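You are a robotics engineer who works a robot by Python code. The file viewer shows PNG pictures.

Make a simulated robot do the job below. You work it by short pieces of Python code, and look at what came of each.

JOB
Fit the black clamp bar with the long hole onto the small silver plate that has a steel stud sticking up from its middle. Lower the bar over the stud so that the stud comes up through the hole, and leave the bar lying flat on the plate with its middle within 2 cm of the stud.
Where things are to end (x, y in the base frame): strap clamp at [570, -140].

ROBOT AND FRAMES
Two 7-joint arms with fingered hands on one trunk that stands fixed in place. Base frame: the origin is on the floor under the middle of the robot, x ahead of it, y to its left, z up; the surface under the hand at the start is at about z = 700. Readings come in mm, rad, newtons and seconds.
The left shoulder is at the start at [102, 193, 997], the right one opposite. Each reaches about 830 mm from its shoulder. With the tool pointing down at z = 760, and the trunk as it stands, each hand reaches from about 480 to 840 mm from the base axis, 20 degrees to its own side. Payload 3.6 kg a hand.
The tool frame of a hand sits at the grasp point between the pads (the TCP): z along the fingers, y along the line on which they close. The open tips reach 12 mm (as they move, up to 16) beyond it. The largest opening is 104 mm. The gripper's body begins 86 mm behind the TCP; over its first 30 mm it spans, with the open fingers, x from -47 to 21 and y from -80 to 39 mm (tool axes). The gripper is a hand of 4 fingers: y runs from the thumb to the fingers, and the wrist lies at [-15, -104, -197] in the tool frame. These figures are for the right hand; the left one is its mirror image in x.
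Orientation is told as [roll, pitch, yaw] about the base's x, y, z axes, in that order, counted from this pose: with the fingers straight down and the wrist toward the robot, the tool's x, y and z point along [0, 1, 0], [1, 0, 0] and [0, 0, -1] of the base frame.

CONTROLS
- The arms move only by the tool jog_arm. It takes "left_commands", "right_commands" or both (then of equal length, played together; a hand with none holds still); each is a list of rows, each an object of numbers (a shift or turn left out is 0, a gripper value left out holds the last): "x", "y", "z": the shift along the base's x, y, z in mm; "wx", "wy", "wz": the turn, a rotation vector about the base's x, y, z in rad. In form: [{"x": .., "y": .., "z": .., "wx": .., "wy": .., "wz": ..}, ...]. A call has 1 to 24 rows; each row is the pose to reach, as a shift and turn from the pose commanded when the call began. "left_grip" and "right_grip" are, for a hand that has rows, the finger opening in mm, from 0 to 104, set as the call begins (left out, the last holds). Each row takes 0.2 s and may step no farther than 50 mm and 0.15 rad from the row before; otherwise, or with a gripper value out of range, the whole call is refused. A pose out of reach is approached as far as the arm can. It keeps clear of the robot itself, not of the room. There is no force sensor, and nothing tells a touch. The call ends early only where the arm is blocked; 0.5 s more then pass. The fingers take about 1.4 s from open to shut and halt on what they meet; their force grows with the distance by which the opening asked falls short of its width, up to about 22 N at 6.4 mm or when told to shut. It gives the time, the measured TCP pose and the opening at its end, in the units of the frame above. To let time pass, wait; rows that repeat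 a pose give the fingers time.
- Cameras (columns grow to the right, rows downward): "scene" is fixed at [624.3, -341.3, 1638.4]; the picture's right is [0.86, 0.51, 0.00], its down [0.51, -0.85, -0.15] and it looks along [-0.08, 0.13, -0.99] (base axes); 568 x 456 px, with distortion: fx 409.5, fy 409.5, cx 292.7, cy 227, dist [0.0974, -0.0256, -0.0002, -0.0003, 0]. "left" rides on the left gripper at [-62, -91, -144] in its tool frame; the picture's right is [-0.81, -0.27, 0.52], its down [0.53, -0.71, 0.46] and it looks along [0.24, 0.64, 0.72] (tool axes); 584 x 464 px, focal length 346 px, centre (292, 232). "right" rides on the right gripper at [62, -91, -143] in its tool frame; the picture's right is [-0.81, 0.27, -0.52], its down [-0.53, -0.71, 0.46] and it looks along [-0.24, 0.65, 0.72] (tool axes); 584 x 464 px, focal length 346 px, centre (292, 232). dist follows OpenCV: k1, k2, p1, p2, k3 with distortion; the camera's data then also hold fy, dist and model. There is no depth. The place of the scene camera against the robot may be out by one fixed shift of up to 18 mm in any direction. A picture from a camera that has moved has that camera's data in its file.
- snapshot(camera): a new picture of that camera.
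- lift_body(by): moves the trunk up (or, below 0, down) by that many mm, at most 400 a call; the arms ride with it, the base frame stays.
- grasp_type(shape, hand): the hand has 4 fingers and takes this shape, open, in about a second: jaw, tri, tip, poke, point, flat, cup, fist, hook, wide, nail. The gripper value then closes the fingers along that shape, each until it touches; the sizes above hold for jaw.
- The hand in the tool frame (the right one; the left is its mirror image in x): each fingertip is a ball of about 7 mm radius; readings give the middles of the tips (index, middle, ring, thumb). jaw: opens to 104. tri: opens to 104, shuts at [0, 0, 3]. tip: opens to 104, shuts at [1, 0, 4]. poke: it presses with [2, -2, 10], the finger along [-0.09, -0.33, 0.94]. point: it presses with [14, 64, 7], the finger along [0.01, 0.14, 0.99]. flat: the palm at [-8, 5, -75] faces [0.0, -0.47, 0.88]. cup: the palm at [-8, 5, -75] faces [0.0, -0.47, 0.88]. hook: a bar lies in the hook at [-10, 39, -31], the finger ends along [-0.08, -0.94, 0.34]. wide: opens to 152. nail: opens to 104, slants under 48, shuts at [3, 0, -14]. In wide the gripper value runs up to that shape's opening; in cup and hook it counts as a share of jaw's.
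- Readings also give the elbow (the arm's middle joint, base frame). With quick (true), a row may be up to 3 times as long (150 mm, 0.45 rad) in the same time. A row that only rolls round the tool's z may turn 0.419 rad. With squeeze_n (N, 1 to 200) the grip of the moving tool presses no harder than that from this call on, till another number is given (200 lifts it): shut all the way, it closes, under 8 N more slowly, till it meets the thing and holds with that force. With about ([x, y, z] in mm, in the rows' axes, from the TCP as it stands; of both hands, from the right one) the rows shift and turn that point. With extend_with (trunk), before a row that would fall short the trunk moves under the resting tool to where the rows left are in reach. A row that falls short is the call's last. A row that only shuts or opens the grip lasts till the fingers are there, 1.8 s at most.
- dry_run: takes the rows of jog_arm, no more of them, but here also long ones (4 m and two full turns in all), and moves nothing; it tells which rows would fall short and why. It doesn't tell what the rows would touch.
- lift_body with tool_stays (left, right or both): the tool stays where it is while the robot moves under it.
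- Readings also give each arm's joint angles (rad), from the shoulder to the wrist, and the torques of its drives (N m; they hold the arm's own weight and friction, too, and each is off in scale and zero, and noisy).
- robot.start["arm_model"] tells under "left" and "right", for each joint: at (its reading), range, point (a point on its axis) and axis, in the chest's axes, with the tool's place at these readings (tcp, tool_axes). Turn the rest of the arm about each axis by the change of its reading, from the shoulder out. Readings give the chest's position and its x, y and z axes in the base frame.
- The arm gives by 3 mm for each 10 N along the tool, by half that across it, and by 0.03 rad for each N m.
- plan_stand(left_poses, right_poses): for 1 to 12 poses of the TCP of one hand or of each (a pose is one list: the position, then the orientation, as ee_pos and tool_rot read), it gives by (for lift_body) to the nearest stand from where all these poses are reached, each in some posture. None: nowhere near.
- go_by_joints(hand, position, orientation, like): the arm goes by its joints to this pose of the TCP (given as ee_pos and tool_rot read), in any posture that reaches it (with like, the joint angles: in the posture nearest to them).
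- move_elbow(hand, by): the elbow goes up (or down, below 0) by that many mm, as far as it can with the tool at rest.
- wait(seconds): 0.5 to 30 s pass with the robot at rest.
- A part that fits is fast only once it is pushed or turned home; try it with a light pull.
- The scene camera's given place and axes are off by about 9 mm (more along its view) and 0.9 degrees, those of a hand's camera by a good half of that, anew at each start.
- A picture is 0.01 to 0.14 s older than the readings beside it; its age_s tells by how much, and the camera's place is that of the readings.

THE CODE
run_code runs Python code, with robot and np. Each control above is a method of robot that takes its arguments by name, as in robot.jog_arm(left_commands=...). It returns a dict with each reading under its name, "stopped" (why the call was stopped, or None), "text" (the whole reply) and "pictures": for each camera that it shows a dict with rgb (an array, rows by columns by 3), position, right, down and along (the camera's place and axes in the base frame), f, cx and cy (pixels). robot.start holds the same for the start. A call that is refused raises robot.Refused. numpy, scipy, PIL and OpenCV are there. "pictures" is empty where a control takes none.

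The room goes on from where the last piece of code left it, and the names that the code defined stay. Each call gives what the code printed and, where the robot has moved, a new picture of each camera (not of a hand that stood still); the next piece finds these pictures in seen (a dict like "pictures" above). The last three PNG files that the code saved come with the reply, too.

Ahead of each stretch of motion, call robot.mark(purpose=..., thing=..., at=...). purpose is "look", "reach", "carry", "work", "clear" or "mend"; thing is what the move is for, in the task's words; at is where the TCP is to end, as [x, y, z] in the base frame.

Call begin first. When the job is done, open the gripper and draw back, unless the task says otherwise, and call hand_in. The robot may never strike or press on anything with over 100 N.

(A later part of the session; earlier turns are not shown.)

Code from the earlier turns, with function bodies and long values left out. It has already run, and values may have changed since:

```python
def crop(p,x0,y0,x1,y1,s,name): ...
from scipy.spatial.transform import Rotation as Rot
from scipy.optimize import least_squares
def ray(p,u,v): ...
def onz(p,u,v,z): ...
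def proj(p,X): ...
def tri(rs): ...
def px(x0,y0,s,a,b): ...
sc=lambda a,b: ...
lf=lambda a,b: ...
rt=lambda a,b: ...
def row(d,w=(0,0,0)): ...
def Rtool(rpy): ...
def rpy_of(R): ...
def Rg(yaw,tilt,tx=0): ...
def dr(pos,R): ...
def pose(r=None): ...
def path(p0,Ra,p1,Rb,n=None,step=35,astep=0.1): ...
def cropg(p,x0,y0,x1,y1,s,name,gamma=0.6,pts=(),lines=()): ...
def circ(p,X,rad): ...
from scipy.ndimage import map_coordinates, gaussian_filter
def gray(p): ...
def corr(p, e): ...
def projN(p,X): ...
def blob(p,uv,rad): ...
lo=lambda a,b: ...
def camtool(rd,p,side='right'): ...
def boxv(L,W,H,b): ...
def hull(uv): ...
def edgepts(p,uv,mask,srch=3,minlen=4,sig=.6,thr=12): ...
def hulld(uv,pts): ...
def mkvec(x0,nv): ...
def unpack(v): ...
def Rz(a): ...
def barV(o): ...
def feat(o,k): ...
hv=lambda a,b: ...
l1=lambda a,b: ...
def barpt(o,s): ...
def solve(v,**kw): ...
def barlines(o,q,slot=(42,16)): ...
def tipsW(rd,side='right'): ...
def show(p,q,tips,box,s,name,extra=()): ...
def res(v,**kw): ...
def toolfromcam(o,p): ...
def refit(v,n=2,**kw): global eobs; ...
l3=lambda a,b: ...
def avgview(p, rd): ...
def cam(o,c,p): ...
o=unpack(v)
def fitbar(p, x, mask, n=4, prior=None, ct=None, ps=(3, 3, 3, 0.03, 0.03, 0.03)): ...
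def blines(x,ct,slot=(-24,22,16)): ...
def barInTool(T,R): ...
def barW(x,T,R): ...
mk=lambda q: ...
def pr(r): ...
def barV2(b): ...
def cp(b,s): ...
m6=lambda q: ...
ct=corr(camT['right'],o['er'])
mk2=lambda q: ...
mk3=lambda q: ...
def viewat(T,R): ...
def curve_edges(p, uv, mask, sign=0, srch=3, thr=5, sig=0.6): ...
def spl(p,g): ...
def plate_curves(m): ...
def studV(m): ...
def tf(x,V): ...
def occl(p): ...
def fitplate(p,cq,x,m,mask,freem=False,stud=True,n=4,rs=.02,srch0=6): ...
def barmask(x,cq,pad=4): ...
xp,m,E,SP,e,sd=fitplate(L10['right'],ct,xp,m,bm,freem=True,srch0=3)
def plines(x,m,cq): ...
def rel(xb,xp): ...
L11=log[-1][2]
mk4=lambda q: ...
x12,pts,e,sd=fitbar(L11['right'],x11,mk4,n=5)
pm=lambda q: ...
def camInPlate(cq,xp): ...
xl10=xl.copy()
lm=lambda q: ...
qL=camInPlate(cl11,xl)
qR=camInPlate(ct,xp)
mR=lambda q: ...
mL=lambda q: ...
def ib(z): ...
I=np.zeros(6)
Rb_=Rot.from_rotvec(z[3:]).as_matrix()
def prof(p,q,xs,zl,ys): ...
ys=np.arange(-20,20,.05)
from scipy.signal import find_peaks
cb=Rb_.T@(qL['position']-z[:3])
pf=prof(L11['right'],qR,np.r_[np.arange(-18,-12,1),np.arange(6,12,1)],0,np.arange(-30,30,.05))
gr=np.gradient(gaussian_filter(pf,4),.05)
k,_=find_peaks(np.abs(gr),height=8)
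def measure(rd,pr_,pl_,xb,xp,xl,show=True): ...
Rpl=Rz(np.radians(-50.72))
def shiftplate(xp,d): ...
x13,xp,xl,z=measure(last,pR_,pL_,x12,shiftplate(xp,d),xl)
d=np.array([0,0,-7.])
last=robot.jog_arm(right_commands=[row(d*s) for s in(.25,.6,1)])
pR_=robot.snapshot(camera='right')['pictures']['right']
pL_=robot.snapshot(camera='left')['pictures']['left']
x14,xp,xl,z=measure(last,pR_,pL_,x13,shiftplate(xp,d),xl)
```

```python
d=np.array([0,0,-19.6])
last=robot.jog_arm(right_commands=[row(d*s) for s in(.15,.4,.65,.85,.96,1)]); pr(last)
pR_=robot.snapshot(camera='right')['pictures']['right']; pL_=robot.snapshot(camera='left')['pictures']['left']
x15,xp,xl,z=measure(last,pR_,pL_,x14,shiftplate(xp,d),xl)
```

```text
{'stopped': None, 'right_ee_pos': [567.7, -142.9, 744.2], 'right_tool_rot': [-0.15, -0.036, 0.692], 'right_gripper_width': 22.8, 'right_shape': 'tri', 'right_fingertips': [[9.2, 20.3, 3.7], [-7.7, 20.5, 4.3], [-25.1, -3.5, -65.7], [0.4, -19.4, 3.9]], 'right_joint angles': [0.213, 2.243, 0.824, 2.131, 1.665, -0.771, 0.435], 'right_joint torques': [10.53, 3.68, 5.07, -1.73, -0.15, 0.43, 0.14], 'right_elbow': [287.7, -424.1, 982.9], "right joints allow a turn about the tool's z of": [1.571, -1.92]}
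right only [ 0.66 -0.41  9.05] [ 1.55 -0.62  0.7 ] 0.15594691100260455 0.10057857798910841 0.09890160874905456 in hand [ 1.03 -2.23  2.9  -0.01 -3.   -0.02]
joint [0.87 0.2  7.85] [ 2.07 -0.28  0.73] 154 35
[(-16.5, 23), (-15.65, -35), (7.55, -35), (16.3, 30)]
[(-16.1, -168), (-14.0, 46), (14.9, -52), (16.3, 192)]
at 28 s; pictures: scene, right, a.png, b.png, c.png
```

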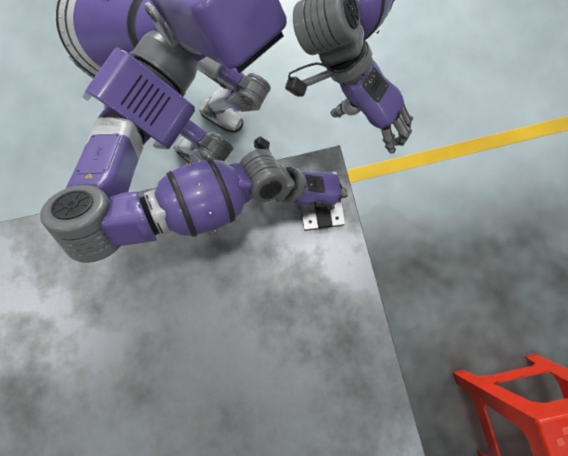

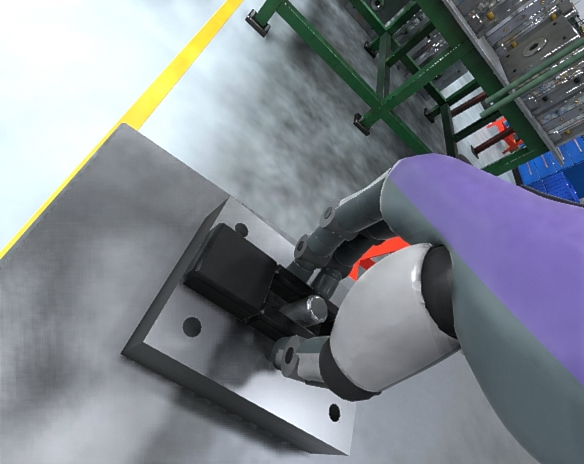

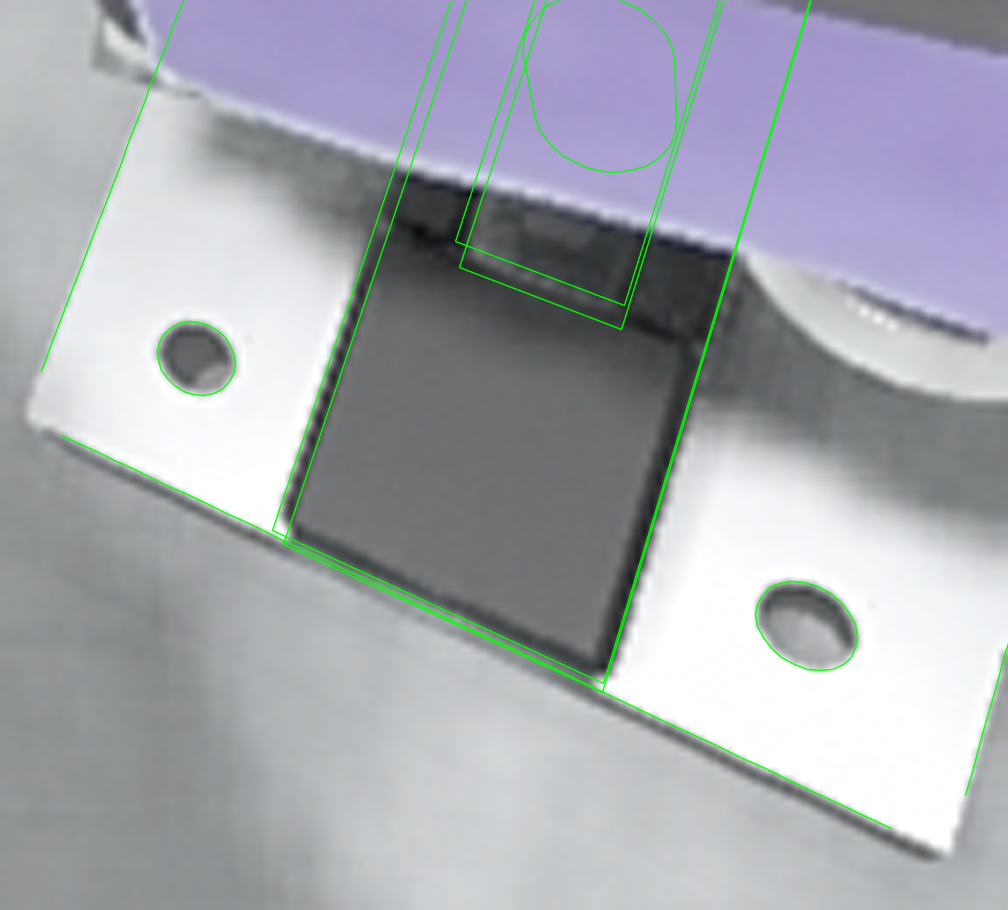

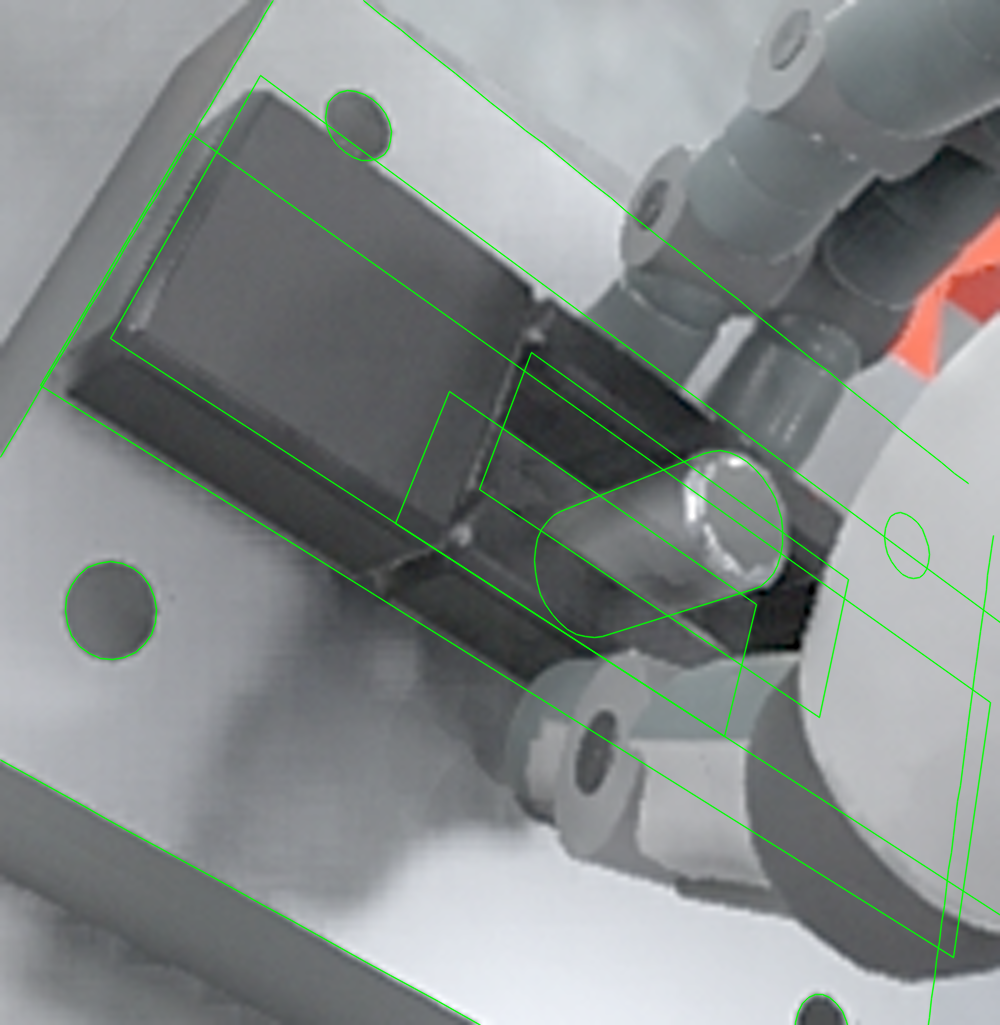

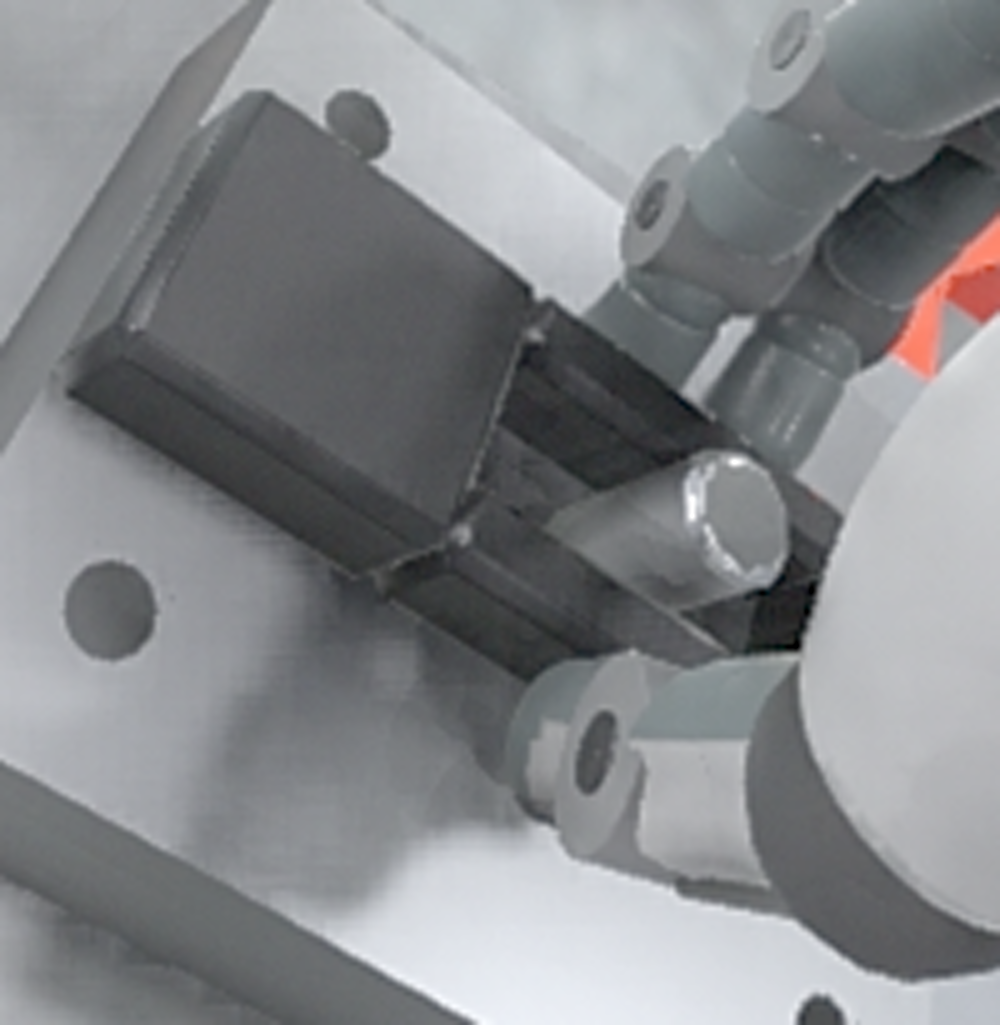

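```python
T,R=pose()
rows=[row(q) for q in ([0,0,5],[0,0,17],[0,-2,36],[-2,-14,58],[-5,-38,78],[-8,-66,92],[-10,-88,99],[-10,-96,100])]
t=robot.dry_run(right_commands=rows)['text']; print(t)
robot.mark(purpose='clear',thing='black clamp bar',at=[float(a) for a in T+[-10,-96,100]])
last=robot.jog_arm(right_commands=[row([0,0,0])],right_grip=55); pr(last)
if t.startswith('every') and last['right_gripper_width']>45:
    last=robot.jog_arm(right_commands=rows,right_grip=80); pr(last)
pL_=robot.snapshot(camera='left')['pictures']['left']
cropg(pL_,420,220,584,450,5,'a.png',gamma=.8)
```

```text
every row is in reach
right fingertips at the last pose, as now bent (base frame): [[568.0, -221.0, 838.0], [579.0, -233.0, 840.0], [562.0, -256.0, 911.0], [543.0, -253.0, 837.0]]
{'stopped': None, 'right_ee_pos': [567.2, -143.1, 743.1], 'right_tool_rot': [-0.15, -0.036, 0.689], 'right_gripper_width': 59.6, 'right_shape': 'tri', 'right_fingertips': [[8.7, 34.8, 4.8], [-8.9, 34.4, 4.5], [-25.2, -7.1, -56.2], [0.1, -39.9, 2.7]], 'right_joint angles': [0.213, 2.244, 0.822, 2.133, 1.662, -0.77, 0.436], 'right_joint torques': [10.64, 3.61, 5.32, -2.5, -0.3, 0.76, 0.12], 'right_elbow': [289.2, -424.6, 979.2], "right joints allow a turn about the tool's z of": [1.571, -1.92]}
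{'stopped': None, 'right_ee_pos': [557.4, -241.5, 842.1], 'right_tool_rot': [-0.147, -0.038, 0.692], 'right_gripper_width': 82.2, 'right_shape': 'tri', 'right_fingertips': [[9.3, 46.6, 4.2], [-8.6, 47.2, 4.0], [-25.2, -7.1, -56.2], [-0.7, -49.6, 3.1]], 'right_joint angles': [0.391, 2.033, 0.902, 1.909, 1.983, -1.114, -0.021], 'right_joint torques': [8.71, 7.6, 5.26, -2.27, -0.02, 0.65, 0.16], 'right_elbow': [234.5, -460.3, 957.0], "right joints allow a turn about the tool's z of": [2.094, -1.92]}
at 31 s; pictures: scene, right, a.png
```

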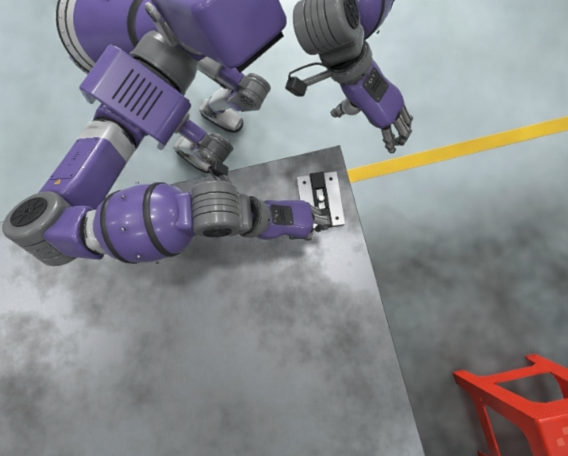

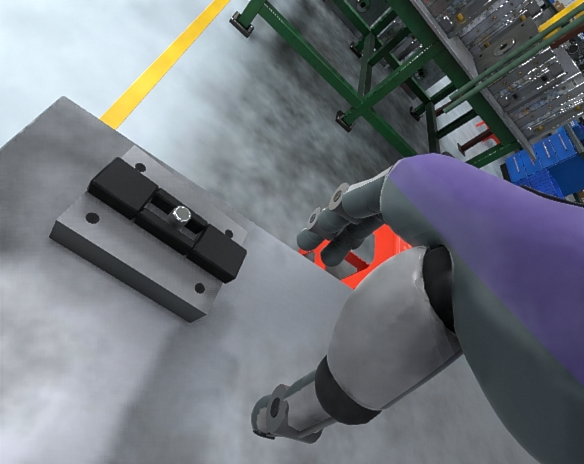

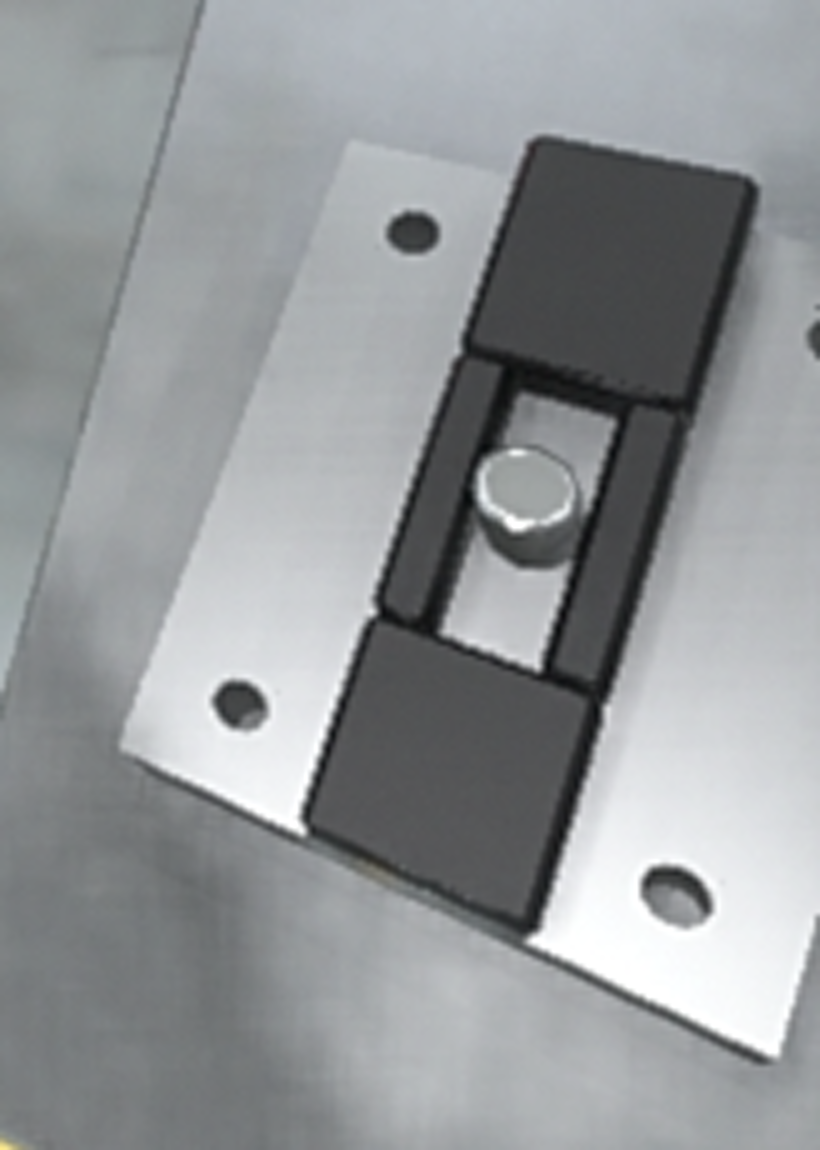

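```python
pR_=seen['right']; cr=corr(pR_,o['er']); cl=corr(pL_,o['el'])
xw=np.r_[566.8,-144.6,731.8,0,0,np.radians(-50.72)]
z=np.array([.8,0,7.4,0,0,.01])
hs2={(-1,-1):(92.5,218),(-1,1):(140,167),(1,1):(228.5,234),(1,-1):(199.5,288)}
xr=least_squares(lambda x:np.r_[np.concatenate([proj(cr,tf(x,np.array([k[0]*45,k[1]*30,0.])))-uv for k,uv in hs2.items()]),(x[3:]-xw[3:])/.005],xw).x
xr,_,E,SP,e1,sd=fitplate(pR_,cr,xr,m,barmask(z,camInPlate(cr,xr),3),stud=False,rs=.005,srch0=2)
xl2,_,E,SP,e2,sd=fitplate(pL_,cl,xl,m,barmask(z,camInPlate(cl,xl),3),stud=False,rs=.003,srch0=3)
qR=camInPlate(cr,xr); qL=camInPlate(cl,xl2); print('plate',xr,xl2,'before',xl10,e1,e2)
for it in range(4):
    a=edgepts(pR_,projN(qR,ib(z)),lambda q:True,srch=2,thr=8); b=edgepts(pL_,projN(qL,ib(z)),lambda q:True,srch=2,thr=8)
    z=least_squares(lambda z:np.r_[hulld(projN(qR,ib(z)),a),hulld(projN(qL,ib(z)),b)]/.5,z,x_scale='jac',loss='soft_l1').x
print('bar in plate frame',z[:3],np.degrees(z[3:]),'half thickness',o['dim'][2]/2,'base',tf(xr,z[:3]))
cropg(pR_,40,135,260,330,5,'a.png',gamma=.7)
```

```text
plate [ 565.21 -144.03  731.56    0.      0.     -0.89] [ 565.56 -143.64  731.6     0.      0.     -0.89] before [ 565.64 -143.55  731.54    0.      0.     -0.89] 0.07936325883034705 0.1012141830122808
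bar in plate frame [ 1.42 -0.17  8.13] [-1.52 -0.16  0.6 ] half thickness 7.3442730989953295 base [ 565.98 -145.24  739.69]
at 31 s; pictures: a.png
```

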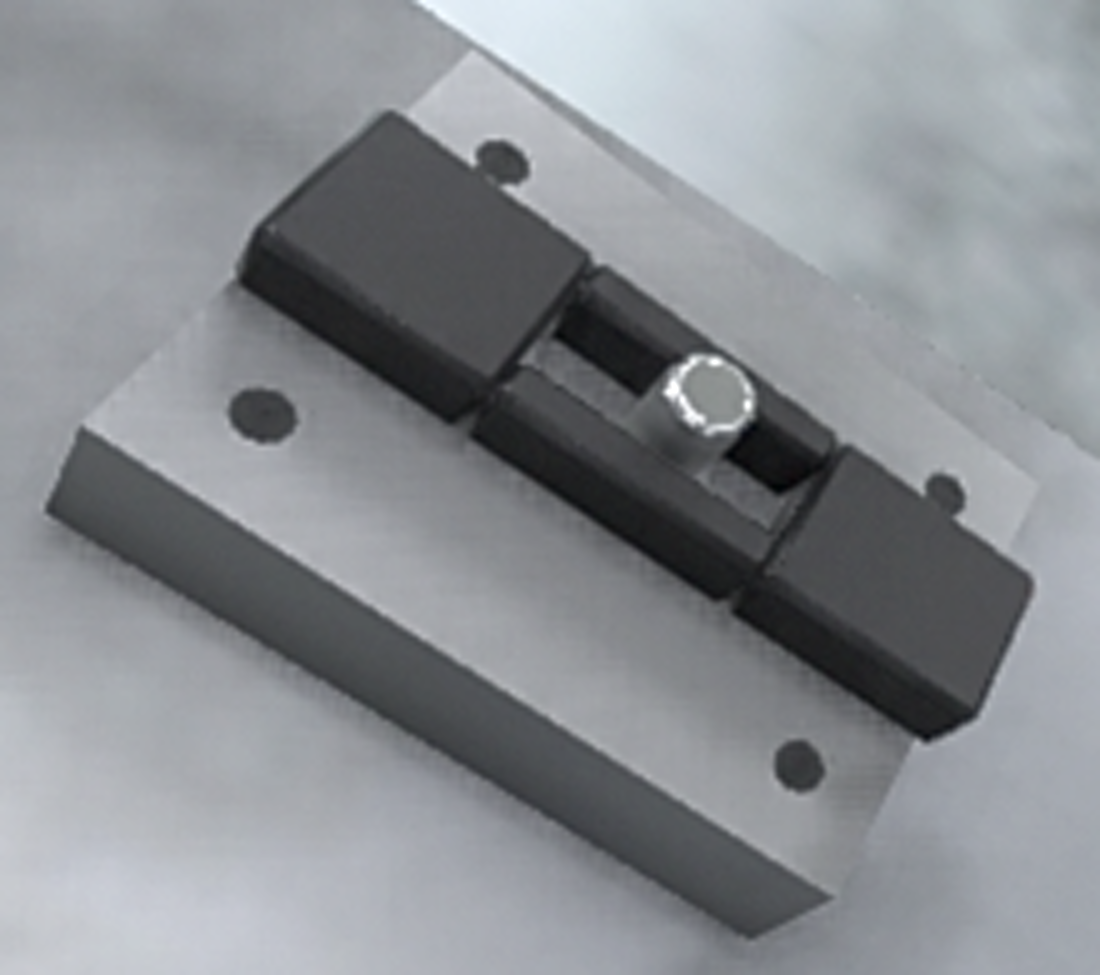

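Request:
hand_in()

```text
Handed in.
```

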